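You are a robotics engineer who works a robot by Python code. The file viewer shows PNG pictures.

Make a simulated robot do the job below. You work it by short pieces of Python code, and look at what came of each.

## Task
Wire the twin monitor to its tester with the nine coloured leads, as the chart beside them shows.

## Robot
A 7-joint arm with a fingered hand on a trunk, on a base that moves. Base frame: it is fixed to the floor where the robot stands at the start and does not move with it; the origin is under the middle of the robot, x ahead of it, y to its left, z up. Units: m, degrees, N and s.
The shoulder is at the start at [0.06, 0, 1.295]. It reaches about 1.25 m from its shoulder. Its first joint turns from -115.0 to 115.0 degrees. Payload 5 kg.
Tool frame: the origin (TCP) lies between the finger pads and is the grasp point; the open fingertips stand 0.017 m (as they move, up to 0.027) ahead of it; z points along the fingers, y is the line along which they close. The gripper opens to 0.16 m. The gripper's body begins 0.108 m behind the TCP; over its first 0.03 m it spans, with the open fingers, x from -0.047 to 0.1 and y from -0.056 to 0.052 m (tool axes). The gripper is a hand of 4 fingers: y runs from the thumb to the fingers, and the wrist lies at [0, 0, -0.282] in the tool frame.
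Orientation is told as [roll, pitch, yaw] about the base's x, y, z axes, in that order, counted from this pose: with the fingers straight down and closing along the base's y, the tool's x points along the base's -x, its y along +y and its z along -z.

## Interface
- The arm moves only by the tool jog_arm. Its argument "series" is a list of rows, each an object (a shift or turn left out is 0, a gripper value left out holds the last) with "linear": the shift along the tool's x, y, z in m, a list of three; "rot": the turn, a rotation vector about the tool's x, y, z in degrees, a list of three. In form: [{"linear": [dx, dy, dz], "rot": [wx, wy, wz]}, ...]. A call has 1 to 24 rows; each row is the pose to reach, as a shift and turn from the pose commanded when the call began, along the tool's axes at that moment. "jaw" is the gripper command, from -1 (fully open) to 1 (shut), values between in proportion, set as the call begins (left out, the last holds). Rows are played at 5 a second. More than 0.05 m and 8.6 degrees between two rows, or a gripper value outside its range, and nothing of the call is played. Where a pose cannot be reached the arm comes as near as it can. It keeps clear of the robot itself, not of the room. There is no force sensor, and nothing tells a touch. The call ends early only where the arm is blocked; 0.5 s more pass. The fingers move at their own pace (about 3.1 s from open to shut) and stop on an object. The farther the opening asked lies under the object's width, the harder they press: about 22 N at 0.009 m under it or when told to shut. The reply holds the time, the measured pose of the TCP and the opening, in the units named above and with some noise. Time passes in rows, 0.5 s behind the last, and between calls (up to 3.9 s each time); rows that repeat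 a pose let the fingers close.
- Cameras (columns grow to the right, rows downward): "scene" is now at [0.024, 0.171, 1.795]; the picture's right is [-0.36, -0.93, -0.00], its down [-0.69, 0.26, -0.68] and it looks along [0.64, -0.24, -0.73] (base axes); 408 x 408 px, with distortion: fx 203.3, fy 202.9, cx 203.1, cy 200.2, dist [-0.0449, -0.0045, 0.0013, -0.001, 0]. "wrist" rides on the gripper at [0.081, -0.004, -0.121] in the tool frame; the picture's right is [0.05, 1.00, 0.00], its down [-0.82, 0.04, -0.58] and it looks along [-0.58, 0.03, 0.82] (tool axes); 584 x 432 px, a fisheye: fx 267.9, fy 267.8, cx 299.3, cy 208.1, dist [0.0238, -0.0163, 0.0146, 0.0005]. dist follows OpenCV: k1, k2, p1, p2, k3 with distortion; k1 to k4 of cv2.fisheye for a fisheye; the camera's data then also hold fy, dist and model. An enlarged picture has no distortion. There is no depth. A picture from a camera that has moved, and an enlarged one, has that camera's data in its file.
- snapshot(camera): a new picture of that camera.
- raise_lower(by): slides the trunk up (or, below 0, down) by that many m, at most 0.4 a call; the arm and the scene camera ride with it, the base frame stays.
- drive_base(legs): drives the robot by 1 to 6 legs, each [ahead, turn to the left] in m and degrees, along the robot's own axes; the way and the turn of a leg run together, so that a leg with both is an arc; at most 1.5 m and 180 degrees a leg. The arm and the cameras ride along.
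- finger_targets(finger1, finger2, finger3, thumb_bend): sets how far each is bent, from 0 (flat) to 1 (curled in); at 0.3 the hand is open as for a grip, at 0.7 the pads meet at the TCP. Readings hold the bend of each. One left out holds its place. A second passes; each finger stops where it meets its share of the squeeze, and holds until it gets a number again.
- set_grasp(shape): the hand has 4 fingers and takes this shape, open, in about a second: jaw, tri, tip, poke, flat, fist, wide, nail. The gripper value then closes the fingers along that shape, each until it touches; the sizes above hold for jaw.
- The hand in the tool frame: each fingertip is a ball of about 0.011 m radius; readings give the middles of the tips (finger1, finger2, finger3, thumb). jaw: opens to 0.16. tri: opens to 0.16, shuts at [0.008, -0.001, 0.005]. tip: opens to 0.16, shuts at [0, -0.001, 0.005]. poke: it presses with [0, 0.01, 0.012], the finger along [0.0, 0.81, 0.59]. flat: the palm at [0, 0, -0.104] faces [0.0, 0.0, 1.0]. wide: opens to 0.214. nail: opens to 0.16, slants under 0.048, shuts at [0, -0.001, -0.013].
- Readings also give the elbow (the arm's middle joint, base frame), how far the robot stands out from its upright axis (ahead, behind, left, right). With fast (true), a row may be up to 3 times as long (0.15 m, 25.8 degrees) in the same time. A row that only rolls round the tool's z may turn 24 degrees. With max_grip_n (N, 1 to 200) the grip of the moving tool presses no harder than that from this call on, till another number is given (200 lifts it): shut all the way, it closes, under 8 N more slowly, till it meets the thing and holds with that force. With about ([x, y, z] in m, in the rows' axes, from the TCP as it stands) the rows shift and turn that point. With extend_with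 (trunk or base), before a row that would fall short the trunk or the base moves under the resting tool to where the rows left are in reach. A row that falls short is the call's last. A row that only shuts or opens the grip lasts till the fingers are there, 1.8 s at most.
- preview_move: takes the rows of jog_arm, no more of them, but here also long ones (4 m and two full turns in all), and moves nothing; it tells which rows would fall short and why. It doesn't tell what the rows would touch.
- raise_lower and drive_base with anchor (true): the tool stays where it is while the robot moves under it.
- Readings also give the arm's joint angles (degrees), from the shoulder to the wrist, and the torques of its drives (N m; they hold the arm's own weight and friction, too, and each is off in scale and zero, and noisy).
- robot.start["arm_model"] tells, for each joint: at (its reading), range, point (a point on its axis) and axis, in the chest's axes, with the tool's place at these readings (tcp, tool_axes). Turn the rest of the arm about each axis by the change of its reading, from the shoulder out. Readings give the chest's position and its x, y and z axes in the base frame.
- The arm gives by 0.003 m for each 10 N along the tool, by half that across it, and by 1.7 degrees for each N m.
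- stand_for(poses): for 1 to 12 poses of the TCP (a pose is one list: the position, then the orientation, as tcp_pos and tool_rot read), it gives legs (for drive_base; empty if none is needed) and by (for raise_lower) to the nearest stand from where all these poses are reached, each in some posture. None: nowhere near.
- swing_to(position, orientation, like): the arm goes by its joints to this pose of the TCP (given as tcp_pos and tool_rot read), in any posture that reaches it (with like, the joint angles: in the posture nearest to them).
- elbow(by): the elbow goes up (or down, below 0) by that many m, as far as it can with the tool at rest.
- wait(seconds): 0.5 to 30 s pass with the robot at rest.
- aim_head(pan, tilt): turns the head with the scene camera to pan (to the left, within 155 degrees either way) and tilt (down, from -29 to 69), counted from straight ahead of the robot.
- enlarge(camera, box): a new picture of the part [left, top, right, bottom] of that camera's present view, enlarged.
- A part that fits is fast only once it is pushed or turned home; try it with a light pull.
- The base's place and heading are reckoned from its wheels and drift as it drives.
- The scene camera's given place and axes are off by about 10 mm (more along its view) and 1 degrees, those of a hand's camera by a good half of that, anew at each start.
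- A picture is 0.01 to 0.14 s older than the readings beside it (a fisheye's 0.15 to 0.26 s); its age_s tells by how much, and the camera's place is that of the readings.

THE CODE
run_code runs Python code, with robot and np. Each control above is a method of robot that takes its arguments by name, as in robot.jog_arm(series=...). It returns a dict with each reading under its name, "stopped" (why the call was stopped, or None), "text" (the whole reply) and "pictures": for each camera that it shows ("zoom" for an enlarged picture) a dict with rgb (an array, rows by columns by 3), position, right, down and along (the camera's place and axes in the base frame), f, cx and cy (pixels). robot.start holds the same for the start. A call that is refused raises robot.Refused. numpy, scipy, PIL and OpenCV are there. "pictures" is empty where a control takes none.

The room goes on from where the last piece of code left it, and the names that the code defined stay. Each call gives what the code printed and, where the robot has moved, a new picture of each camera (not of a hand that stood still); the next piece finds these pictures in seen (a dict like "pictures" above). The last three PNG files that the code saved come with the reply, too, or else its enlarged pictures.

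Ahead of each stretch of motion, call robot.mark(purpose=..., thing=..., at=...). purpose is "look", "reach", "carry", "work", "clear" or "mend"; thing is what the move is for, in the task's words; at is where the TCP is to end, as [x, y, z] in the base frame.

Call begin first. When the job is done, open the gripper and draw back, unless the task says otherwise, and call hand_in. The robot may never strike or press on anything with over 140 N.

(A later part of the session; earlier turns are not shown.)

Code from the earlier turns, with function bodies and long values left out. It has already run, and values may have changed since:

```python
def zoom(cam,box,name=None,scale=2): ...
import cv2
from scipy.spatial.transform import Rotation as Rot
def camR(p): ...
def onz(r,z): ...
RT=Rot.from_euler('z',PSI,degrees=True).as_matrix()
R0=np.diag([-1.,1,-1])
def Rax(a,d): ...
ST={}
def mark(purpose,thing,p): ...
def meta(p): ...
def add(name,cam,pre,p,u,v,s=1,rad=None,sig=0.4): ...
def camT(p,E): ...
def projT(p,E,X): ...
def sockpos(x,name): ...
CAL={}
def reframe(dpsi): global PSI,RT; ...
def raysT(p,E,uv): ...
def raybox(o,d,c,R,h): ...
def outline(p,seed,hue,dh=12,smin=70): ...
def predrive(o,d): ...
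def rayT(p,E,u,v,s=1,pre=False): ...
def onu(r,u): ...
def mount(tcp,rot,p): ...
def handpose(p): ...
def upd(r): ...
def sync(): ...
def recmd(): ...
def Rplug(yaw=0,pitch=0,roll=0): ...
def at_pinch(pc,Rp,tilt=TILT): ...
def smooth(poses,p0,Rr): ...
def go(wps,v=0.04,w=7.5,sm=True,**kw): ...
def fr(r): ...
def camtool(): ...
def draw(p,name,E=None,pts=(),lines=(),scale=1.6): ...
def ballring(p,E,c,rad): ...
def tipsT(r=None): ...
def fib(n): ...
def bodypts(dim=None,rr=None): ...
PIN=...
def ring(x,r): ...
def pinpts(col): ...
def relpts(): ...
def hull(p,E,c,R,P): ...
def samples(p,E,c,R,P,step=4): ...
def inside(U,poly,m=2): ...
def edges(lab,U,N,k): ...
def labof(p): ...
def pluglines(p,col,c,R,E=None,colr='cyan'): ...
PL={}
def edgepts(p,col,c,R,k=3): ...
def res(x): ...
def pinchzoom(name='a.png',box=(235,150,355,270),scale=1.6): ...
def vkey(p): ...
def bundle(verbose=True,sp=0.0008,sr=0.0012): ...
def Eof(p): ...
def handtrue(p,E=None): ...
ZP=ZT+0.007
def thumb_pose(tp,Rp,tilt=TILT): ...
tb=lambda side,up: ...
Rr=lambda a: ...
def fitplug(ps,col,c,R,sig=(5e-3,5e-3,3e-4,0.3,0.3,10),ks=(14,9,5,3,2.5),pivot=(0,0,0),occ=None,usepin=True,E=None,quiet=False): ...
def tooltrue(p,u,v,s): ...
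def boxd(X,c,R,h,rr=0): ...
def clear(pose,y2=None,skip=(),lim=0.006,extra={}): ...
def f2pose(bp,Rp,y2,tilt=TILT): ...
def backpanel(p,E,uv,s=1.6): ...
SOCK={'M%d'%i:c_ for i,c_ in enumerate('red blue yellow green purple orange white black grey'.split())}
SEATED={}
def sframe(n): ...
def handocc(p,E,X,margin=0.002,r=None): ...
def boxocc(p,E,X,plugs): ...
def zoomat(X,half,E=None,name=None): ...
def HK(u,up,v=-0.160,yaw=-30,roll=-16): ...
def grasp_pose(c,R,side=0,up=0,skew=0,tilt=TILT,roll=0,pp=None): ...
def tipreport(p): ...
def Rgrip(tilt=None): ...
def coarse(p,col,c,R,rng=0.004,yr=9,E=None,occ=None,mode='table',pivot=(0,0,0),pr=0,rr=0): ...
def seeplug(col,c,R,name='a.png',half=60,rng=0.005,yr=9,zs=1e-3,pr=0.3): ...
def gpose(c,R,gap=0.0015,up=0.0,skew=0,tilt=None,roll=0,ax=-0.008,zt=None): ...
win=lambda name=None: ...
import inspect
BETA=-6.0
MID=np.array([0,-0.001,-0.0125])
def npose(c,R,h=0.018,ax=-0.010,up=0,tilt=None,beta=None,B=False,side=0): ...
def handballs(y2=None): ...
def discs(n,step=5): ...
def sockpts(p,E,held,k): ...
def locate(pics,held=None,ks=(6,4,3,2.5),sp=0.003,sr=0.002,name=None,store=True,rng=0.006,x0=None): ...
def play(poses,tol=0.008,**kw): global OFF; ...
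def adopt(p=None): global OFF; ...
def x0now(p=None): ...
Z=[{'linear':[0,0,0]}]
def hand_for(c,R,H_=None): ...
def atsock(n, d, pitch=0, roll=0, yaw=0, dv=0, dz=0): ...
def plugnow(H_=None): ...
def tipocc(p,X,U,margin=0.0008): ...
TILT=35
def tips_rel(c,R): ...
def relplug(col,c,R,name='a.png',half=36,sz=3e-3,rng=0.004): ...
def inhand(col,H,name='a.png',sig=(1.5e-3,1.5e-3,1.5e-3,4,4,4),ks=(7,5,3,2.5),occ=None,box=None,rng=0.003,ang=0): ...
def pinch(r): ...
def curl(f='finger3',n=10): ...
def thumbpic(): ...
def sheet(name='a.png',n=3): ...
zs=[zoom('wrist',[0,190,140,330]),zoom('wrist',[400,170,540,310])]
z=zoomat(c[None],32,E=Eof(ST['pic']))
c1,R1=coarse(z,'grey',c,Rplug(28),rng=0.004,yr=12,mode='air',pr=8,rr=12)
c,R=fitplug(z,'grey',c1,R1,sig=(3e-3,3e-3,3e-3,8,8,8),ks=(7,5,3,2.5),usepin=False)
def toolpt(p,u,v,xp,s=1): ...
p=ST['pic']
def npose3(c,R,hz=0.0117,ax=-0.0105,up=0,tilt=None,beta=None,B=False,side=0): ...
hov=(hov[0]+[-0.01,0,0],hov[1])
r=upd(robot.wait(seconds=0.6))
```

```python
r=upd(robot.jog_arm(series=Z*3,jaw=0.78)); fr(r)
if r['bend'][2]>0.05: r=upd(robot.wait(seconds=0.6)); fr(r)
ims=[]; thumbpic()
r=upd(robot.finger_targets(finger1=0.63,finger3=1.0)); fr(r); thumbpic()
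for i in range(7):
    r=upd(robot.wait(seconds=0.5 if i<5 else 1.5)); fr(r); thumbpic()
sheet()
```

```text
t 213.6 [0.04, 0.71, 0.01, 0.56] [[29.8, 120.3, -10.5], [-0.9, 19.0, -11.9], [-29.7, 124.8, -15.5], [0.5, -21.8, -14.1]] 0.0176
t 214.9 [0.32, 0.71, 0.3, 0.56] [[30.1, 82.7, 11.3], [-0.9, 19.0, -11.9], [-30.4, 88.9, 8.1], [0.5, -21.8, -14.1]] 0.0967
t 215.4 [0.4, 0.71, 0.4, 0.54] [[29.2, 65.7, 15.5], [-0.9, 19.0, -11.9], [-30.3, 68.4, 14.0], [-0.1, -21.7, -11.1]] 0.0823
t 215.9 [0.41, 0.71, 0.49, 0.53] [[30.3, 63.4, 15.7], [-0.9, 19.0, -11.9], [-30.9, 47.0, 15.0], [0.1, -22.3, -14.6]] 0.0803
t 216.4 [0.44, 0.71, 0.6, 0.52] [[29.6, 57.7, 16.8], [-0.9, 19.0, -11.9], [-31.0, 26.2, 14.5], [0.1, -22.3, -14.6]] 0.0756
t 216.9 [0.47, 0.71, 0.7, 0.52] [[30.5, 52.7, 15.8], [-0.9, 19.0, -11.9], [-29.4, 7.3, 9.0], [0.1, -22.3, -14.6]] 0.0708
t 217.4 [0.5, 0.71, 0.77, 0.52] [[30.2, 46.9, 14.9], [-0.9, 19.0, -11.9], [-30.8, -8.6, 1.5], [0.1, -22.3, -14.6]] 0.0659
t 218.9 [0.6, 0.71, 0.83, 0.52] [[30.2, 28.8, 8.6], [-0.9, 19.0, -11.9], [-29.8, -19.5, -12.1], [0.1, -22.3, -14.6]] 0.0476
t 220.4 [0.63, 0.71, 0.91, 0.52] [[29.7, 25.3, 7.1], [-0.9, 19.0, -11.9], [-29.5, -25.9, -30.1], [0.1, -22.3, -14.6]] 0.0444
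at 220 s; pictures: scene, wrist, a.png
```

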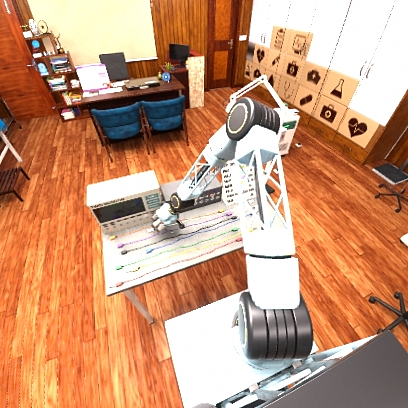

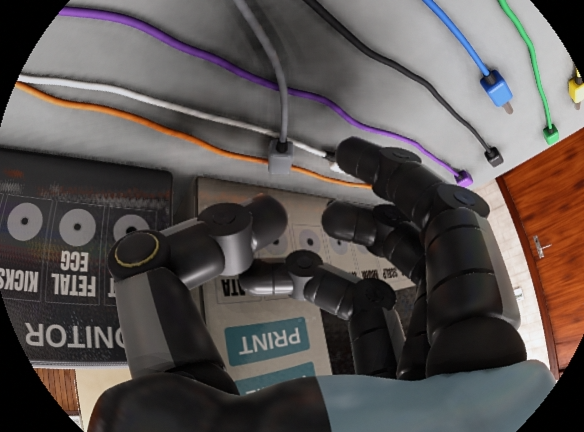

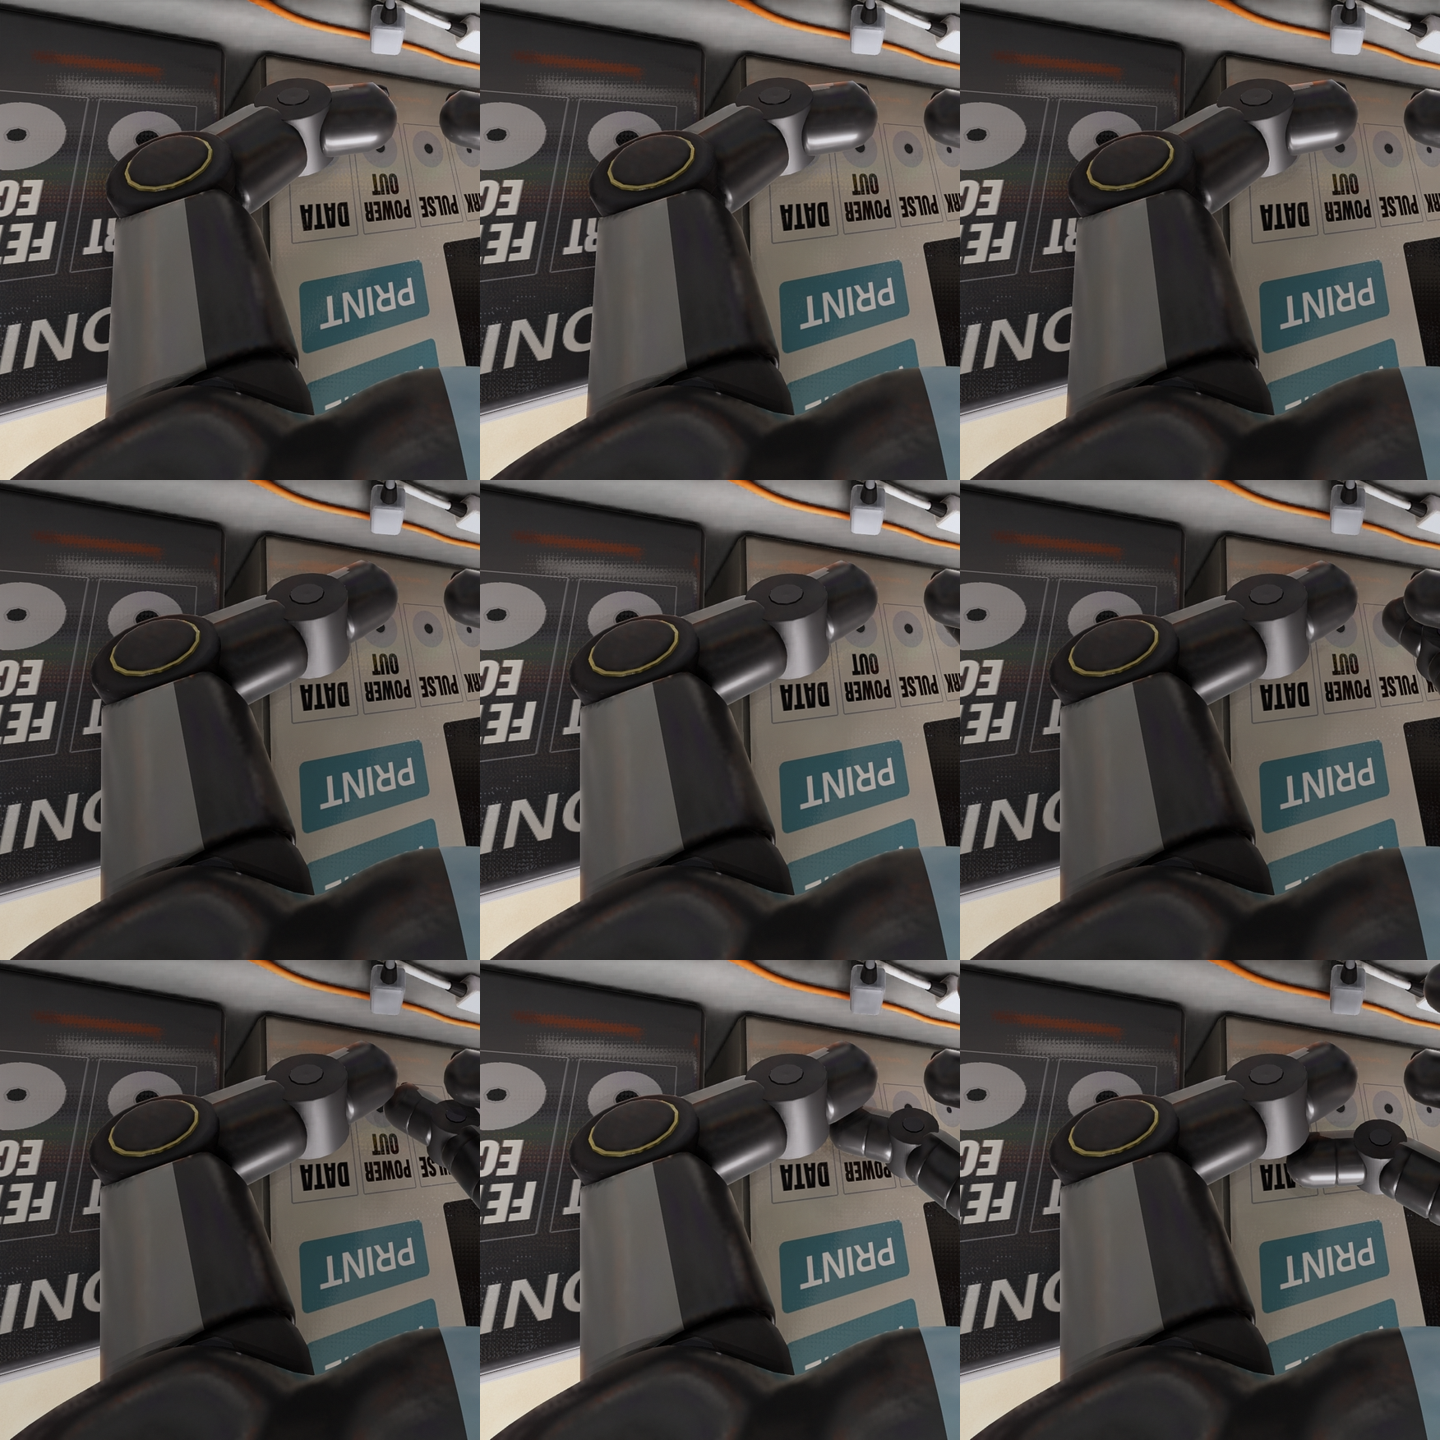

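```python
BETA=-8.0
def views(held=None,half=60,n=3):
    # zooms on visible sockets, best spread
    p=ST['pic']; E=CAL['Ew']+x0now(); out=[]
    for k in SOCK:
        X=np.concatenate([d[0] for d in discs(k)]); o,Rc=camT(p,E)
        if ((X-o)@Rc)[:,2].min()<0.03: continue
        U=projT(p,E,X); m=(np.hypot(U[:,0]-p['cx'],U[:,1]-p['cy'])<285)&(U[:,1]>4)&(U[:,1]<427)&(U[:,0]>4)&(U[:,0]<579)&~handocc(p,E,X)
        pl=[(v[0],v[1],0) for v in SEATED.values()]+([held] if held else [])
        if pl: m&=~boxocc(p,E,X,pl)
        out.append((m.mean()*np.sqrt(np.prod(np.linalg.svd(U[:72]-U[:72].mean(0))[1]))*(0.3 if k in SEATED else 1),U.mean(0),k))
    out=[o for o in sorted(out,key=lambda o:-o[0]) if o[0]>8]; zs=[]; used=[]
    for s_,uv,k in out:
        if any(np.abs(uv-q).max()<half*1.2 for q in used): continue
        u=int(np.clip(uv[0],half,584-half)); v=int(np.clip(uv[1],half,432-half)); used.append(np.array([u,v]))
        zs.append(zoom('wrist',[u-half,v-half,u+half,v+half]))
        if len(zs)==n: break
    return zs
def x0cmd():
    p=ST['pic']; return np.r_[(RT.T@camR(p)).T@(ST['cp']-handpose(p)[0]),0,0,0]
def loc(held=None,name=None,rng=0.004,**k):
    sync(); zs=views(held); x=locate(zs,held=held,x0=x0cmd(),rng=rng,name=name,**k)
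    print('  true-cmd',((handtrue(ST['pic'])[0]-ST['cp'])*1000).round(2)); return x
Rg=Rplug(29.7,2,5)
hov=npose3(c,Rg,up=0.024)
mark('mend','grey lead, monitor end',npose3(c,Rg)[0])
r=upd(robot.jog_arm(series=Z*2,jaw=0.675)); fr(r)
r=go([hov,hov,hov],v=0.008); fr(r)
x=loc(name='b.png')
z=zoomat(c[None],34,E=Eof(ST['pic']))
c1,R1=coarse(z,'grey',c,R,rng=0.003,yr=0,mode='air',occ=tipocc)
c,R=fitplug(z,'grey',c1,R1,sig=(2e-3,2e-3,1e-3,3,3,3),ks=(7,5,3,2.5),usepin=False,occ=tipocc)
draw(z,'a.png',E=Eof(z),lines=pluglines(z,'grey',c,R,E=Eof(z)))
PL['greyL']=(c,R); print(clear(npose3(c,Rg),lim=0.012))
```

```text
t 222.0 [0.02, 0.7, 0.02, 0.54] [[30.2, 124.2, -13.8], [0.1, 22.3, -12.4], [-29.9, 124.3, -13.7], [0.5, -25.0, -13.8]] 0.0243
t 223.3 pos [0.9367 0.1723 0.8971] err mm [-1.6 -2.8  0.1] deg [0.32 0.23 0.09] stopped None
t 223.3 [0.02, 0.69, 0.02, 0.54] [[29.8, 124.3, -15.2], [-0.6, 22.7, -12.6], [-29.7, 124.9, -15.0], [0.0, -25.9, -13.8]] 0.0243
locate dpos [ 2.44  1.94 -0.69] drot [-0.21  0.01 -0.21] med 0.98 inl 0.59 n 716 ['M4', 'M5', 'M6', 'M7', 'M8', 'T0', 'T1', 'T2']
  true-cmd [ 0.66 -1.03 -0.69]
grey c [0.944 0.175 0.87 ] ypr [30.2   6.91 11.03] dx [ 1.54  0.15 -0.7  -0.02 -0.32  0.6 ] sd [0.41 0.05 0.19 0.35 0.28 0.13] med 0.33 inl 0.93 n 284
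['table-th.0 4.4', 'greyL-th.0 4.4']
at 223 s; pictures: scene, wrist, b.png, a.png
```

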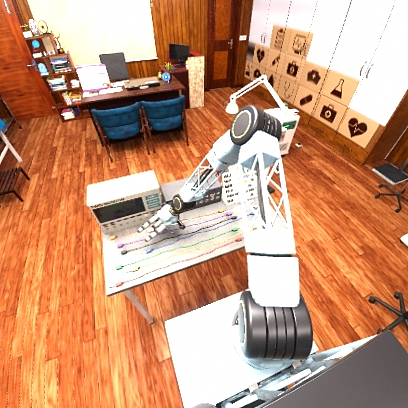

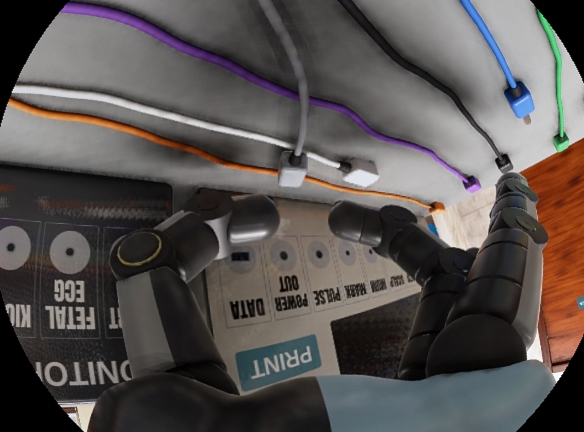

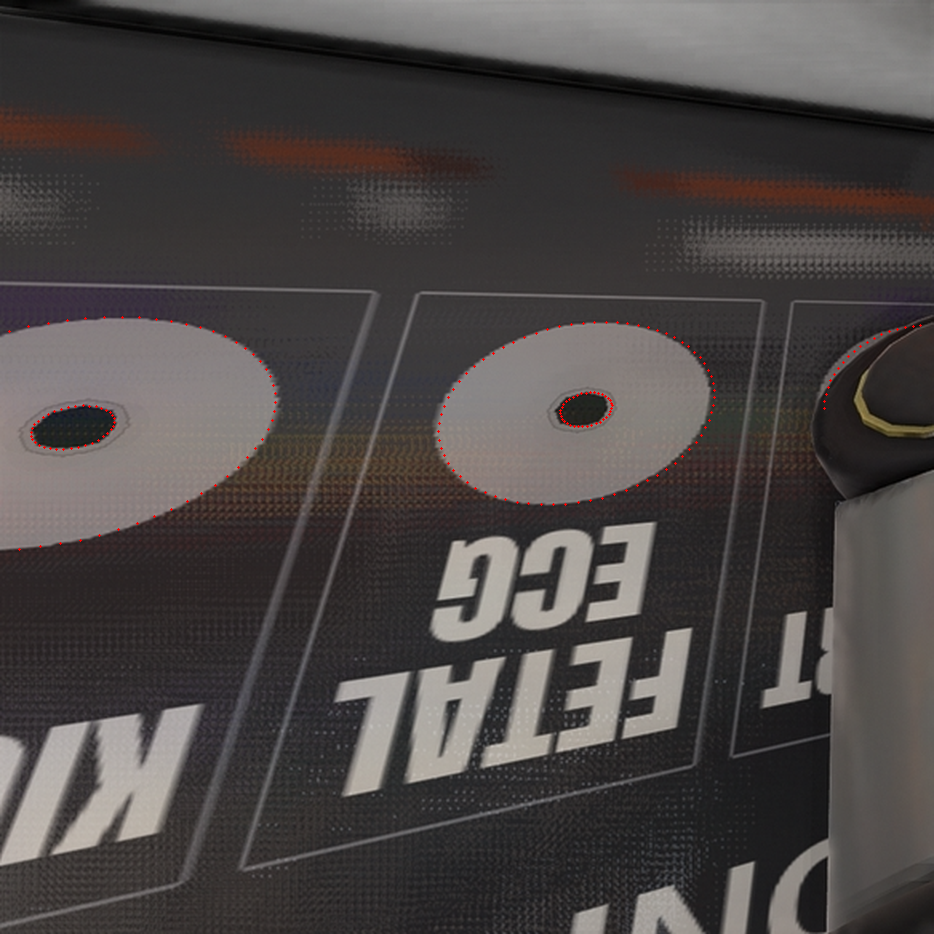

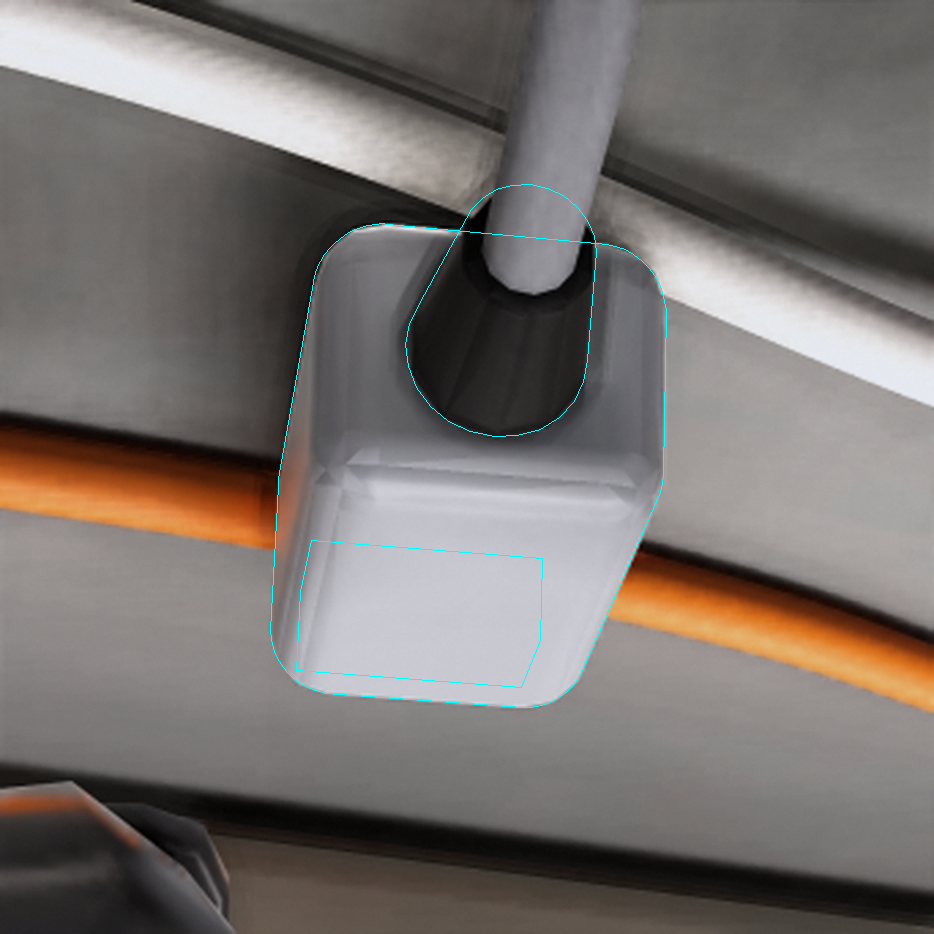

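```python
adopt()
Rg=Rplug(30.2,2,6)
def npose4(c,R,Rg,hz=0.0117,ax=-0.0105,up=0,B=False,side=0):
    Rh=npose3(c,Rg,B=B)[1]; return c+R@np.array([ax,side,hz])+[0,0,up]-Rh@MID,Rh
g=npose4(c,R,Rg,hz=0.0112)
r=go([npose4(c,R,Rg,up=0.007)+(0.01,),g+(0.005,),g]); fr(r); print(r['joint torques'])
CAL['dv'][vkey(ST['pic'])]=x0cmd()
c2,R2=relplug('grey',c,R); q=tips_rel(c2,R2)
```

```text
t 224.9 pos [0.9412 0.178  0.8735] err mm [0.1 2.7 1.2] deg [0.11 0.01 0.17] stopped None
t 224.9 [0.02, 0.69, 0.02, 0.54] [[29.8, 124.3, -15.2], [-0.6, 22.7, -12.6], [-29.7, 124.9, -15.0], [0.0, -25.9, -13.8]] 0.0243
[-0.66, -39.96, 7.52, -5.39, 0.19, -0.38, 0.24]
grey c [0.9445 0.1749 0.8688] ypr [30.54  7.14 11.27] dx [ 0.69  0.13 -0.18  0.19  0.3   0.28] sd [0.28 0.05 0.09 0.27 0.17 0.13] med 0.34 inl 0.90 n 291
tips in plug: f2 [-13.   24.2  13.1] th [ -9.5 -24.3  12.8] mid [-11.2  -0.   12.9] f1 [-47.7 123.2  -2.7]
at 225 s; pictures: scene, wrist, a.png
```

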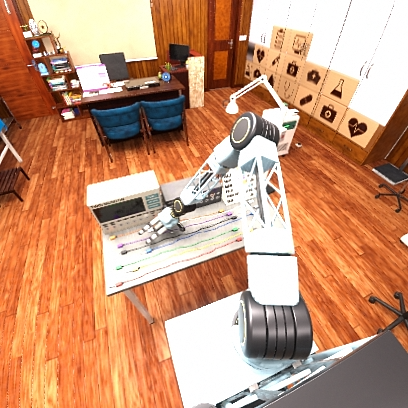

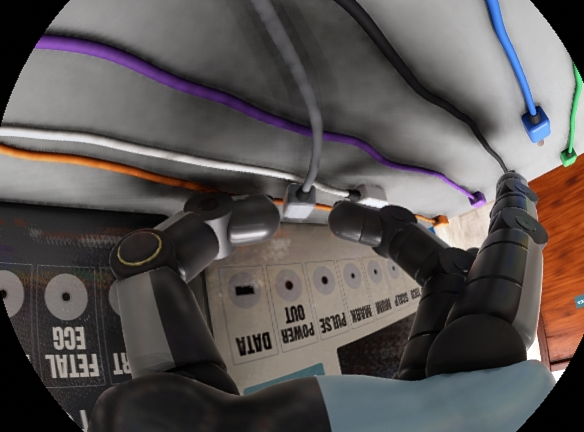

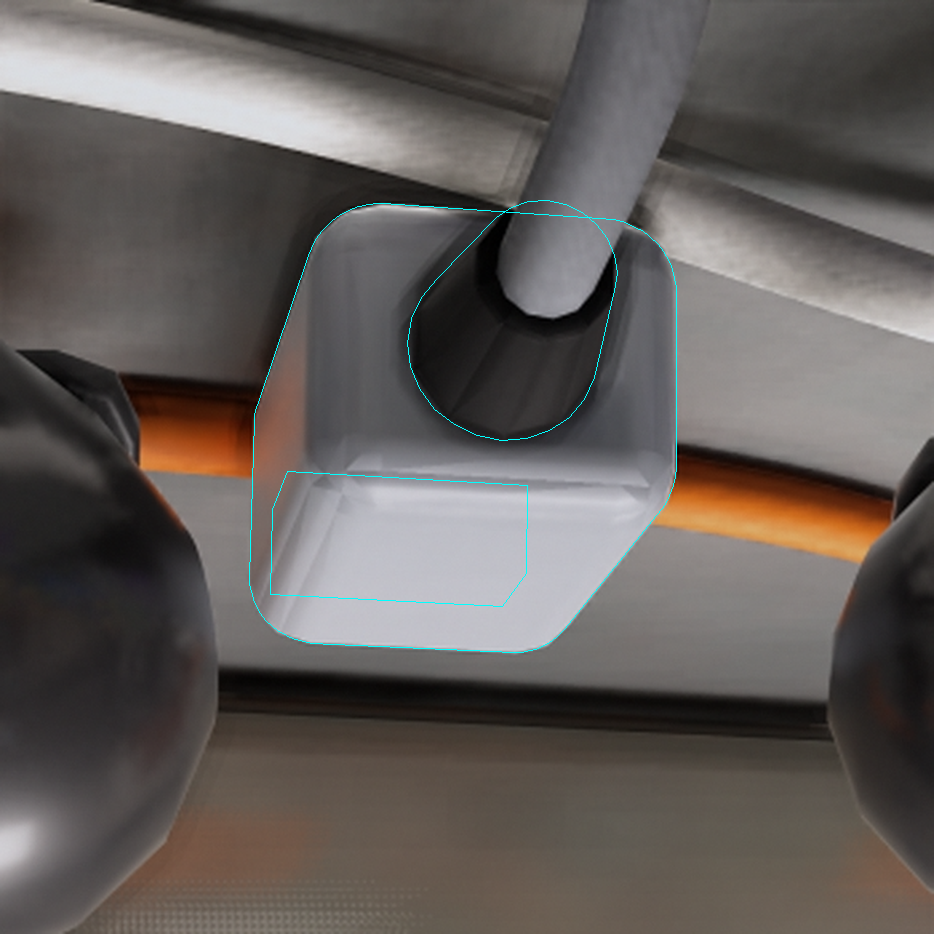

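```python
hp,hR=handtrue(ST['pic'])
d=R@np.array([0.0010,0,-0.0017])
g=(ST['cp']+d,Rax('z',-1.5)@ST['cR'])
r=go([g],v=0.004)
hp=hp+d; hR=Rax('z',-1.5)@hR; H0=((c2-hp)@hR,hR.T@R2)
r=upd(robot.jog_arm(series=Z*5,jaw=1.0,max_grip_n=6)); fr(r)
zoom('wrist',[250,155,350,255],'b.png',1.4)
p0=ST['cp'].copy();Rh=ST['cR'].copy()
mark('carry','grey lead, monitor end',p0+[-0.006,0,0.024])
r=go([(p0+[-0.006,0,0.024],Rh,0.008),(p0+[-0.006,0,0.024],Rh)]); fr(r)
H=inhand('grey',H0,ang=2,rng=0.004)
```

```text
t 225.8 pos [0.9413 0.1775 0.8714] err mm [-0.3  1.6  1. ] deg [-0.08 -0.36  0.34] stopped None
t 227.7 [0.16, 0.73, 0.14, 0.58] [[30.5, 110.0, -2.5], [-0.5, 13.6, -12.6], [-30.2, 110.2, -4.5], [-0.5, -17.6, -14.3]] 0.0084
t 229.1 pos [0.9356 0.1768 0.8939] err mm [-0.1  0.9 -0.6] deg [-0.14 -0.38  0.4 ] stopped None
t 229.1 [0.15, 0.73, 0.15, 0.58] [[30.4, 109.5, -3.1], [-0.5, 13.6, -12.6], [-30.1, 110.2, -4.2], [-0.5, -17.6, -14.3]] 0.0084
grey c [0.936  0.1763 0.891 ] ypr [30.5   0.74  7.79] dx [ 1.87  0.54 -0.87 -3.01 -2.16  0.89] sd [0.55 0.08 0.21 0.46 0.36 0.52] med 0.24 inl 0.90 n 156
tips in plug [[-10.6, 13.8, 15.5], [-9.9, -17.4, 14.4]] H [-0.56 -1.89  4.73] tilt 34.1 change mm [ 1.41  0.96 -2.33] deg [-3.04 -6.15  0.78]
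at 229 s; pictures: scene, wrist, b.png, a.png
```

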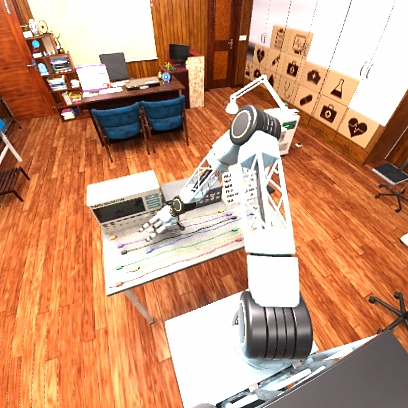

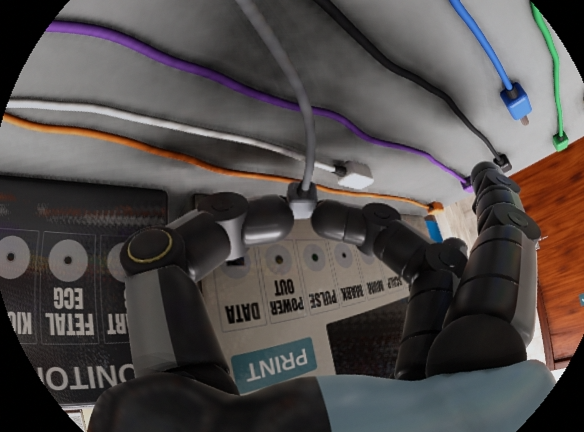

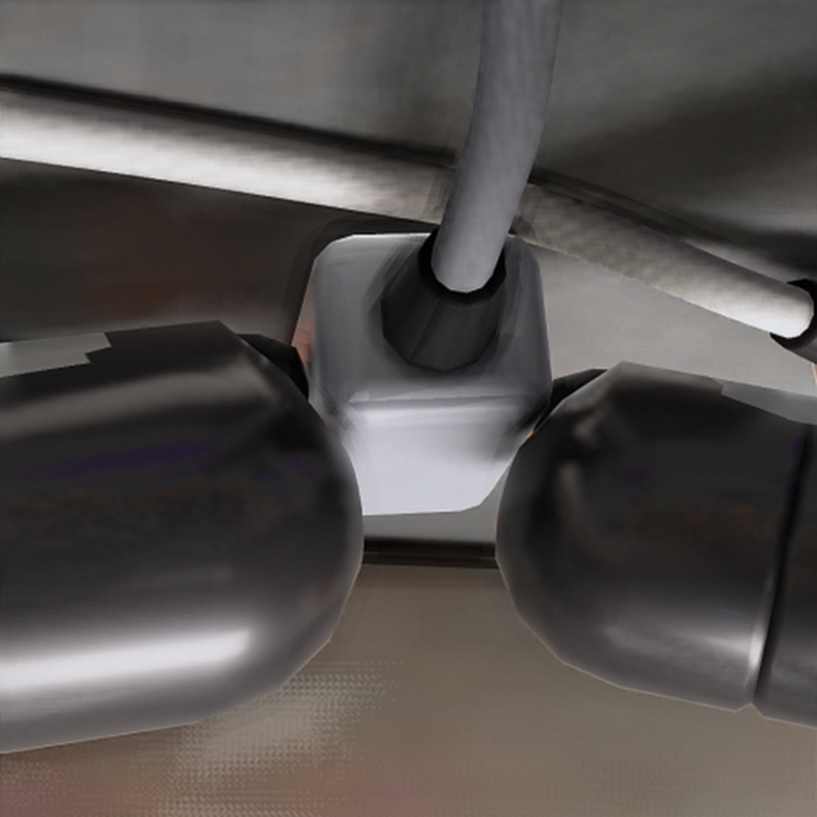

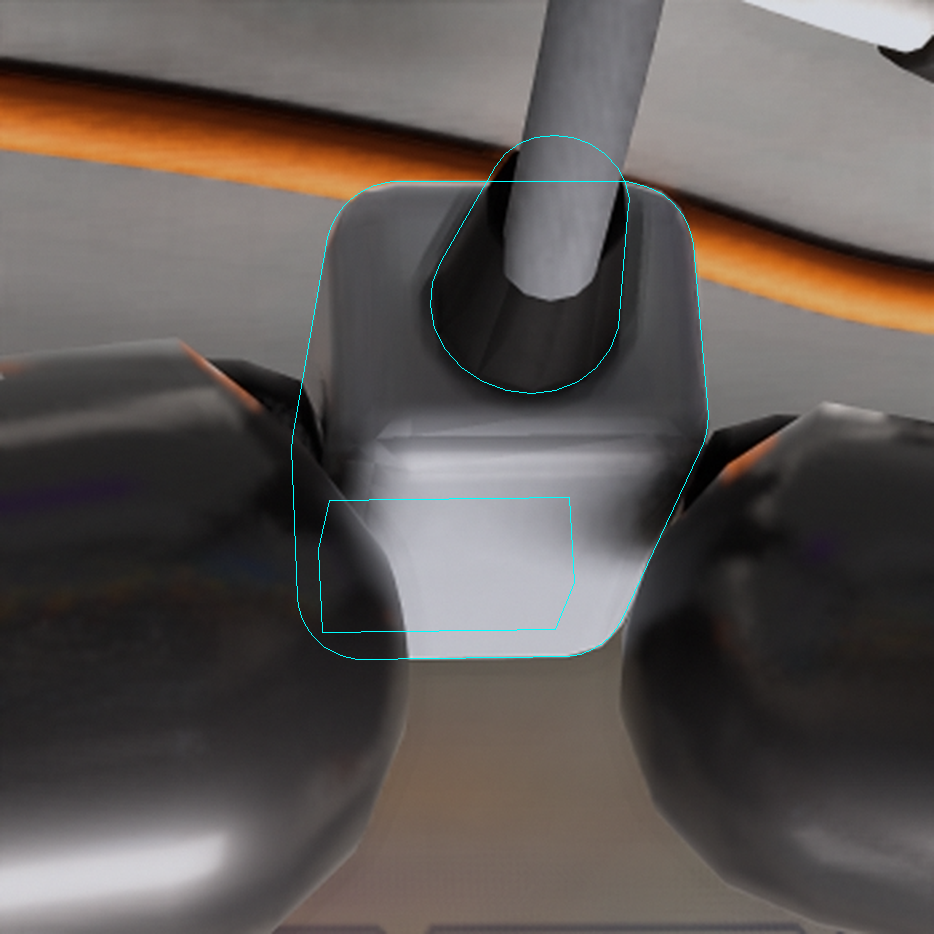

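```python
pre=hand_for(*atsock('M8',0.030))
mark('carry','grey lead, monitor end',hand_for(*atsock('M8',-0.007))[0])
r=go([pre,pre],v=0.006,w=5,jaw=1.0,max_grip_n=10); fr(r)
def flatten(n=3):
    P0=pinch(ST['r'])
    for k in range(n):
        if max(ST['r']['bend'][0],ST['r']['bend'][2])<=0.02: break
        r=upd(robot.finger_targets(finger1=0.0,finger3=0.0)); fr(r)
        if np.abs(pinch(r)-P0).max()>0.0015: print('pinch changed'); break
flatten()
CAL['dv'][vkey(ST['pic'])]=x0cmd()
H1=inhand('grey',H)
```

```text
t 231.4 pos [0.9362 0.1623 0.9161] err mm [-0.7  1.9 -0.1] deg [-0.09 -0.14  0.21] stopped None
t 231.4 [0.23, 0.73, 0.24, 0.58] [[30.0, 99.5, 2.9], [-0.2, 13.0, -11.8], [-29.4, 98.5, 3.7], [-0.3, -17.4, -12.5]] 0.007
t 232.5 [0.1, 0.73, 0.1, 0.58] [[30.1, 115.7, -6.9], [-0.2, 13.0, -11.8], [-30.1, 115.1, -8.2], [-0.3, -17.4, -12.5]] 0.1226
t 233.4 [0.03, 0.73, 0.01, 0.58] [[30.0, 121.9, -13.1], [-0.2, 13.0, -11.8], [-29.9, 122.8, -14.2], [-0.3, -17.4, -12.5]] 0.1287
t 234.3 [0.04, 0.73, 0.0, 0.58] [[30.1, 120.7, -11.3], [-0.2, 13.0, -11.8], [-30.4, 124.9, -15.3], [-0.3, -17.4, -12.5]] 0.1274
grey c [0.9403 0.1589 0.9121] ypr [ 1.6  -1.04  1.36] dx [ 0.12  0.17 -0.22  1.45 -0.9   1.18] sd [0.59 0.09 0.26 0.46 0.39 0.53] med 0.33 inl 0.97 n 145
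tips in plug [[-9.9, 13.9, 14.7], [-9.3, -16.5, 13.7]] H [-0.49 -1.97  5.04] tilt 33.2 change mm [ 0.12 -0.04 -0.3 ] deg [ 1.45 -0.9   1.18]
at 234 s; pictures: scene, wrist, a.png
```

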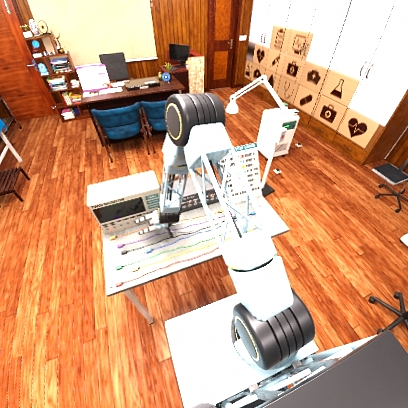

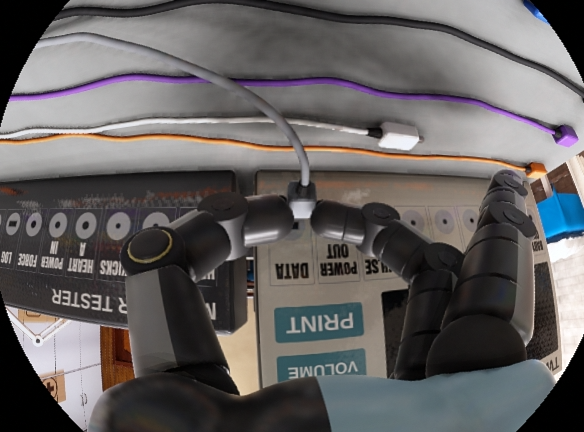

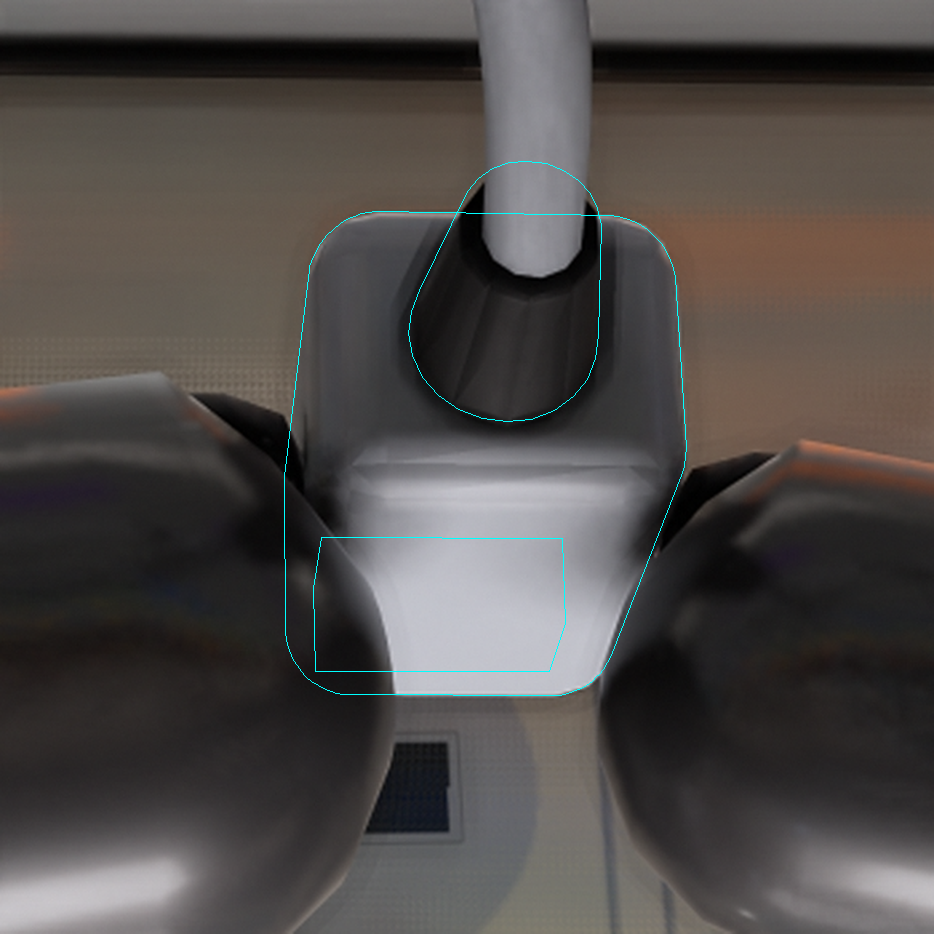

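```python
FEAT=[]; USE=None
def sockpts(p,E,held,k):
    XX=[];DD=[];NM=[];WW=[]
    for n in SOCK:
        if USE and n[0]!=USE: continue
        for X,d,w_ in discs(n): XX.append(X);DD.append(d);NM+=[n]*len(X);WW+=[w_]*len(X)
    for X,d in FEAT: XX.append(X);DD.append(d);NM+=['txt']*len(X);WW+=[2.0]*len(X)
    X=np.concatenate(XX);D=np.concatenate(DD);NM=np.array(NM);WW=np.array(WW)
    o,Rc=camT(p,E); m=((X-o)@Rc)[:,2]>0.02; X,D,NM,WW=X[m],D[m],NM[m],WW[m]
    U=projT(p,E,X); m=(U>k+2).all(1)&(U<584-k-3).all(1); X,D,U,NM,WW=X[m],D[m],U[m],NM[m],WW[m]
    if not len(X): return None
    m=~handocc(p,E,X,margin=0.001); pl=[(v[0],v[1],0) for v in SEATED.values()]+([held] if held else [])
    if pl: m&=~boxocc(p,E,X,pl)
    X,D,U,NM,WW=X[m],D[m],U[m],NM[m],WW[m]
    if not len(X): return None
    T=projT(p,E,X+1e-4*np.cross([1.,0,0],D))-U; T/=np.linalg.norm(T,axis=1)[:,None]; N=np.c_[T[:,1],-T[:,0]]
    N*=np.sign(((projT(p,E,X+1e-4*D)-U)*N).sum(1))[:,None]
    return X,U,N,NM,WW
def onpanel(p,U,n):
    s,Rs=sframe(n); o,D=raysT(p,Eof(p),U); return o+D*(((s-o)@Rs[:,0])/(D@Rs[:,0]))[:,None]
def addfeat(z,n,nmax=500):
    lab=labof(z); g=cv2.GaussianBlur(cv2.cvtColor(z['rgb'],cv2.COLOR_RGB2GRAY),(0,0),1.2)
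    e=cv2.Canny(g,35,70); ys,xs=np.nonzero(e); U=np.c_[xs,ys].astype(float)
    gx=cv2.Sobel(g.astype('f4'),cv2.CV_32F,1,0);gy=cv2.Sobel(g.astype('f4'),cv2.CV_32F,0,1); N=np.c_[gx[ys,xs],gy[ys,xs]]; N/=np.linalg.norm(N,axis=1)[:,None]+1e-9
    X=onpanel(z,U,n); s,_=sframe(n); v0,v1=(0.137,0.469) if n[0]=='M' else (-0.223,0.109)
    m=(X[:,2]>s[2]+0.0125)&(X[:,2]<s[2]+0.075)&(X[:,1]>v0)&(X[:,1]<v1)&~handocc(z,Eof(z),X,margin=0.005)&(U>6).all(1)&(U<577).all(1)
    U,N=U[m],N[m]; i=np.random.default_rng(0).permutation(len(U))[:nmax]; U,N=U[i],N[i]
    d,gg=edges(lab,U,N,1.5); U=U+N*d[:,None]; X=onpanel(z,U,n); T=onpanel(z,U+np.c_[-N[:,1],N[:,0]],n)-X; T/=np.linalg.norm(T,axis=1)[:,None]
    D=np.cross(T,[1.,0,0]); D*=np.sign(((onpanel(z,U+N,n)-X)*D).sum(1))[:,None]
    FEAT.append((X,D)); print('features',len(X))
def zoomX(X,half):
    p=ST['pic']; uv=projT(p,CAL['Ew']+x0cmd(),X).mean(0)
    u=int(np.clip(uv[0],half,584-half)); v=int(np.clip(uv[1],half,432-half)); return zoom('wrist',[u-half,v-half,u+half,v+half])
H=H1; USE='M'
def heldnow():
    c_,R_=ST['cp']+ST['cR']@H[0],ST['cR']@H[1]; return (c_,R_,PIN[HELD][0])
HELD='grey'
sync(); s8=sframe('M8')[0]
zc=zoomX(s8[None],36); zs=views(heldnow(),half=45,n=2)
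x=locate([zc]+zs,held=heldnow(),x0=x0cmd(),rng=0.004,name='a.png'); print('true-cmd',(handtrue(ST['pic'])[0]-ST['cp'])*1000)
draw(zs[0],'b.png',E=Eof(zs[0]),pts=[(sockpts(zs[0],Eof(zs[0]),None,2)[0],'red')])
def tiperr(n):
    c_,R_=plugnow(); s,Rs=sframe(n); t=(c_+R_[:,0]*(0.014+PIN[SOCK[n]][0])-s)@Rs
    print('tip rel. hole mm',(t*1000).round(2),'ypr',Rot.from_matrix(Rs.T@R_).as_euler('ZYX',degrees=True).round(2)); return t
tiperr('M8')
zt=zoomX((s8+[0,0.012,0.035])[None],65); addfeat(zt,'M8'); draw(zt,'c.png',E=Eof(zt),pts=[(FEAT[-1][0],'red')])
```

```text
locate dpos [0.45 0.25 0.72] drot [ 0.05 -0.01  0.02] med 0.55 inl 0.85 n 323 ['M3', 'M4', 'M5', 'M8']
true-cmd [-3.1325  1.2571  1.6612]
Traceback (most recent call last):
  File "code123", line 41, in <module>
    draw(zs[0],'b.png',E=Eof(zs[0]),pts=[(sockpts(zs[0],Eof(zs[0]),None,2)[0],'red')])
                                          ~~~~~~~~~~~~~~~~~~~~~~~~~~~~~~~~^^^
TypeError: 'NoneType' object is not subscriptable
at 234 s; pictures: a.png
```

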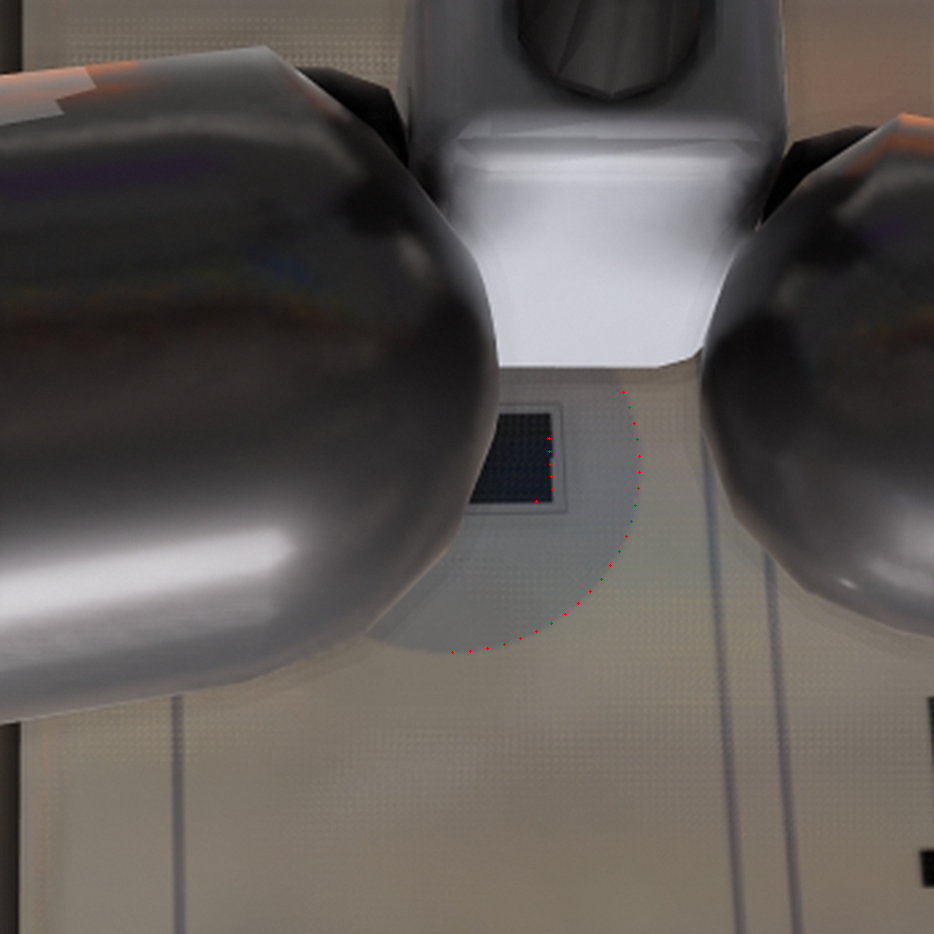

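```python
src=inspect.getsource(views).replace("    for k in SOCK:\n","    for k in SOCK:\n        if USE and k[0]!=USE: continue\n"); VIEWS_SRC=src; exec(src)
zs=views(heldnow(),half=45,n=2)
x=locate([zc]+zs,held=heldnow(),x0=x0cmd(),rng=0.004); print('true-cmd',(handtrue(ST['pic'])[0]-ST['cp'])*1000)
draw(zs[0],'b.png',E=Eof(zs[0]),pts=[(sockpts(zs[0],Eof(zs[0]),None,2)[0],'red')])
def tiperr(n):
    c_,R_=plugnow(); s,Rs=sframe(n); t=(c_+R_[:,0]*(0.014+PIN[SOCK[n]][0])-s)@Rs
    print('tip rel. hole mm',(t*1000).round(2),'ypr',Rot.from_matrix(Rs.T@R_).as_euler('ZYX',degrees=True).round(2)); return t
tiperr('M8')
zt=zoomX((s8+[0,0.012,0.035])[None],65); addfeat(zt,'M8'); draw(zt,'c.png',E=Eof(zt),pts=[(FEAT[-1][0],'red')])
```

```text
locate dpos [0.4  0.19 0.7 ] drot [ 0.07 -0.02  0.02] med 0.49 inl 0.85 n 354 ['M3', 'M4', 'M5', 'M8']
true-cmd [-3.186   1.2213  1.652 ]
tip rel. hole mm [-33.05   1.74   1.74] ypr [ 1.46 -1.05  1.43]
features 500
at 234 s; pictures: b.png, c.png
```

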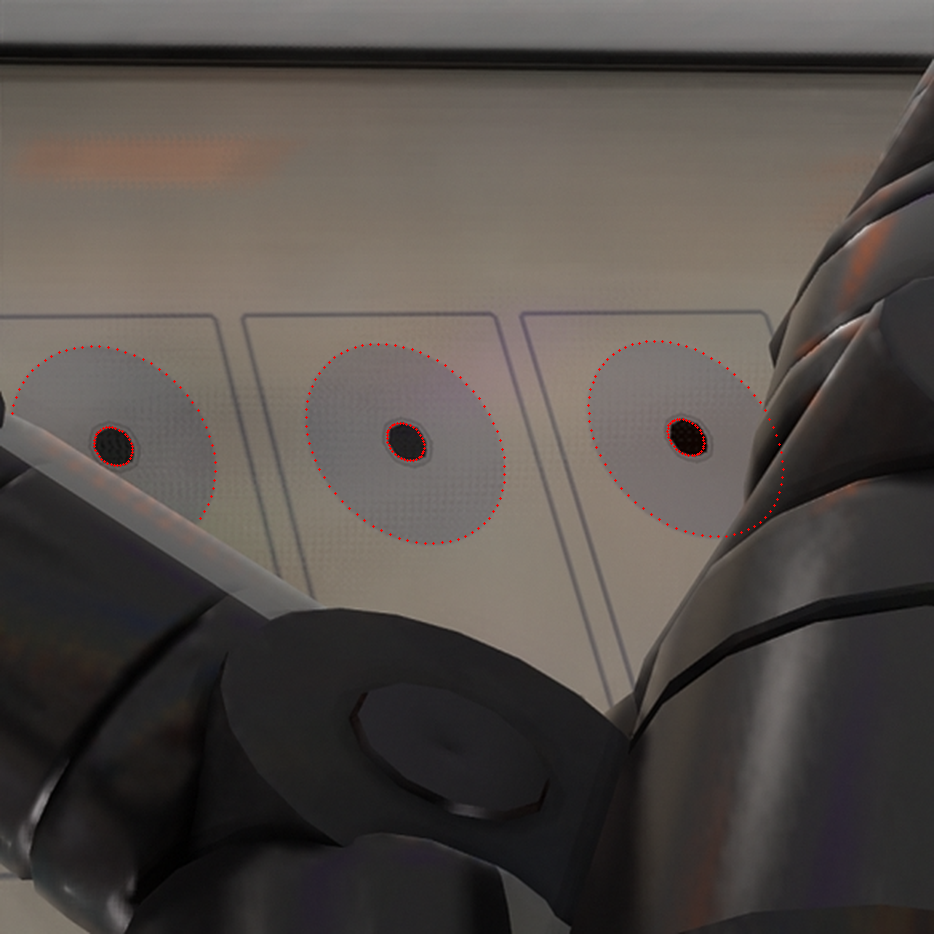

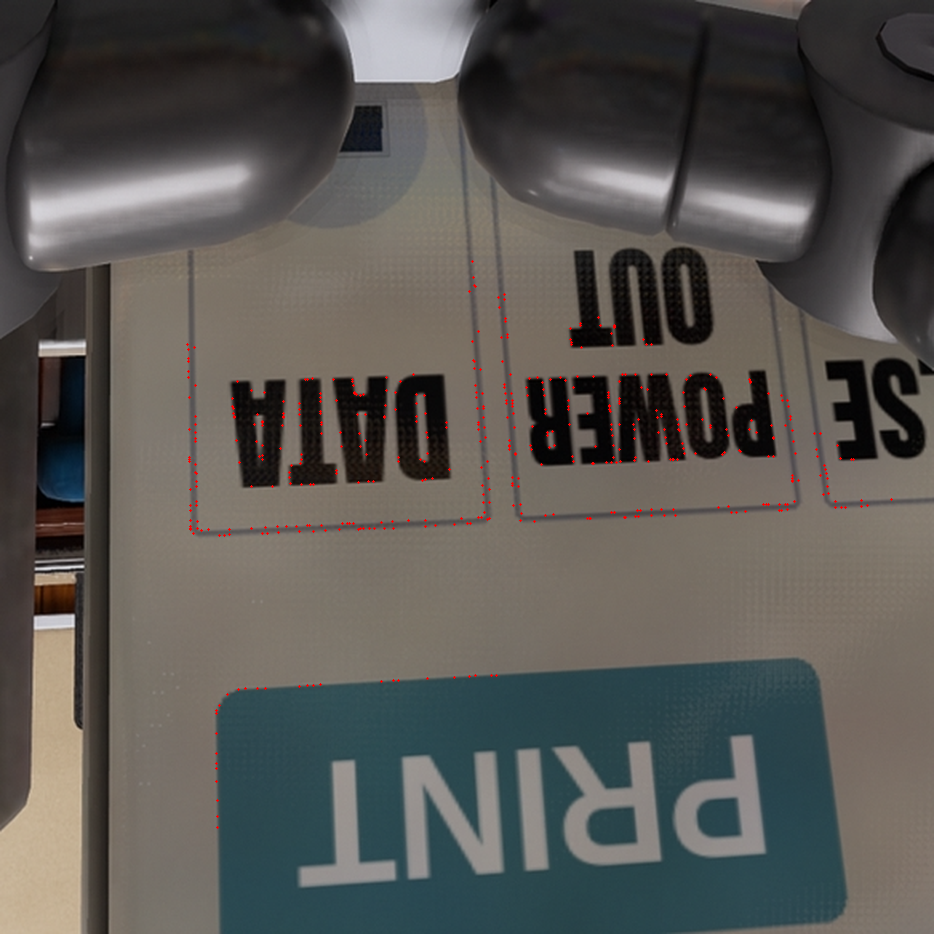

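```python
adopt()
def near(n,name='a.png'):
    sync(); s=sframe(n)[0]
    zt=zoomX((s+[0,0,0.035])[None],60); zs=views(heldnow(),half=45,n=2)
    x=locate([zt]+zs,held=heldnow(),x0=x0cmd(),rng=0.004,name=name); print('true-cmd',((handtrue(ST['pic'])[0]-ST['cp'])*1000).round(2))
    return tiperr(n)
g=hand_for(*atsock('M8',0.003))
FLAT=True; print(clear(hand_for(*atsock('M8',-0.007)),lim=0.006,skip=('greyL',))); FLAT=None
r=go([hand_for(*atsock('M8',0.010))+(0.008,),g+(0.004,),g]); print(r['joint torques'])
t=near('M8','b.png')
H1=inhand('grey',H,rng=0.002)
```

```text
['monitor-f3.0 -6.3']
t 235.8 pos [0.9644 0.1609 0.9178] err mm [0.4 0.3 1.3] deg [0.18 0.01 0.  ] stopped None
[-1.71, -39.16, -0.35, -6.81, 0.21, -0.59, 0.25]
locate dpos [-0.99  0.14 -0.85] drot [0.05 0.03 0.04] med 0.37 inl 0.89 n 810 ['M0', 'M1', 'M4', 'M5', 'M6', 'M8', 'txt']
true-cmd [-1.    0.23 -0.34]
tip rel. hole mm [-4.01  0.26 -0.36] ypr [0.04 0.04 0.23]
grey c [0.9665 0.1593 0.912 ] ypr [ 0.17 -0.32  0.03] dx [ 0.2   0.09 -0.31 -0.2  -0.36 -0.03] sd [0.71 0.1  0.32 0.56 0.46 0.63] med 0.29 inl 0.94 n 143
tips in plug [[-10.1, 13.8, 14.9], [-9.5, -16.6, 13.8]] H [-0.67 -1.96  5.3 ] tilt 32.9 change mm [ 0.29  0.02 -0.12] deg [-0.2  -0.36 -0.03]
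at 236 s; pictures: scene, wrist, b.png, a.png
```

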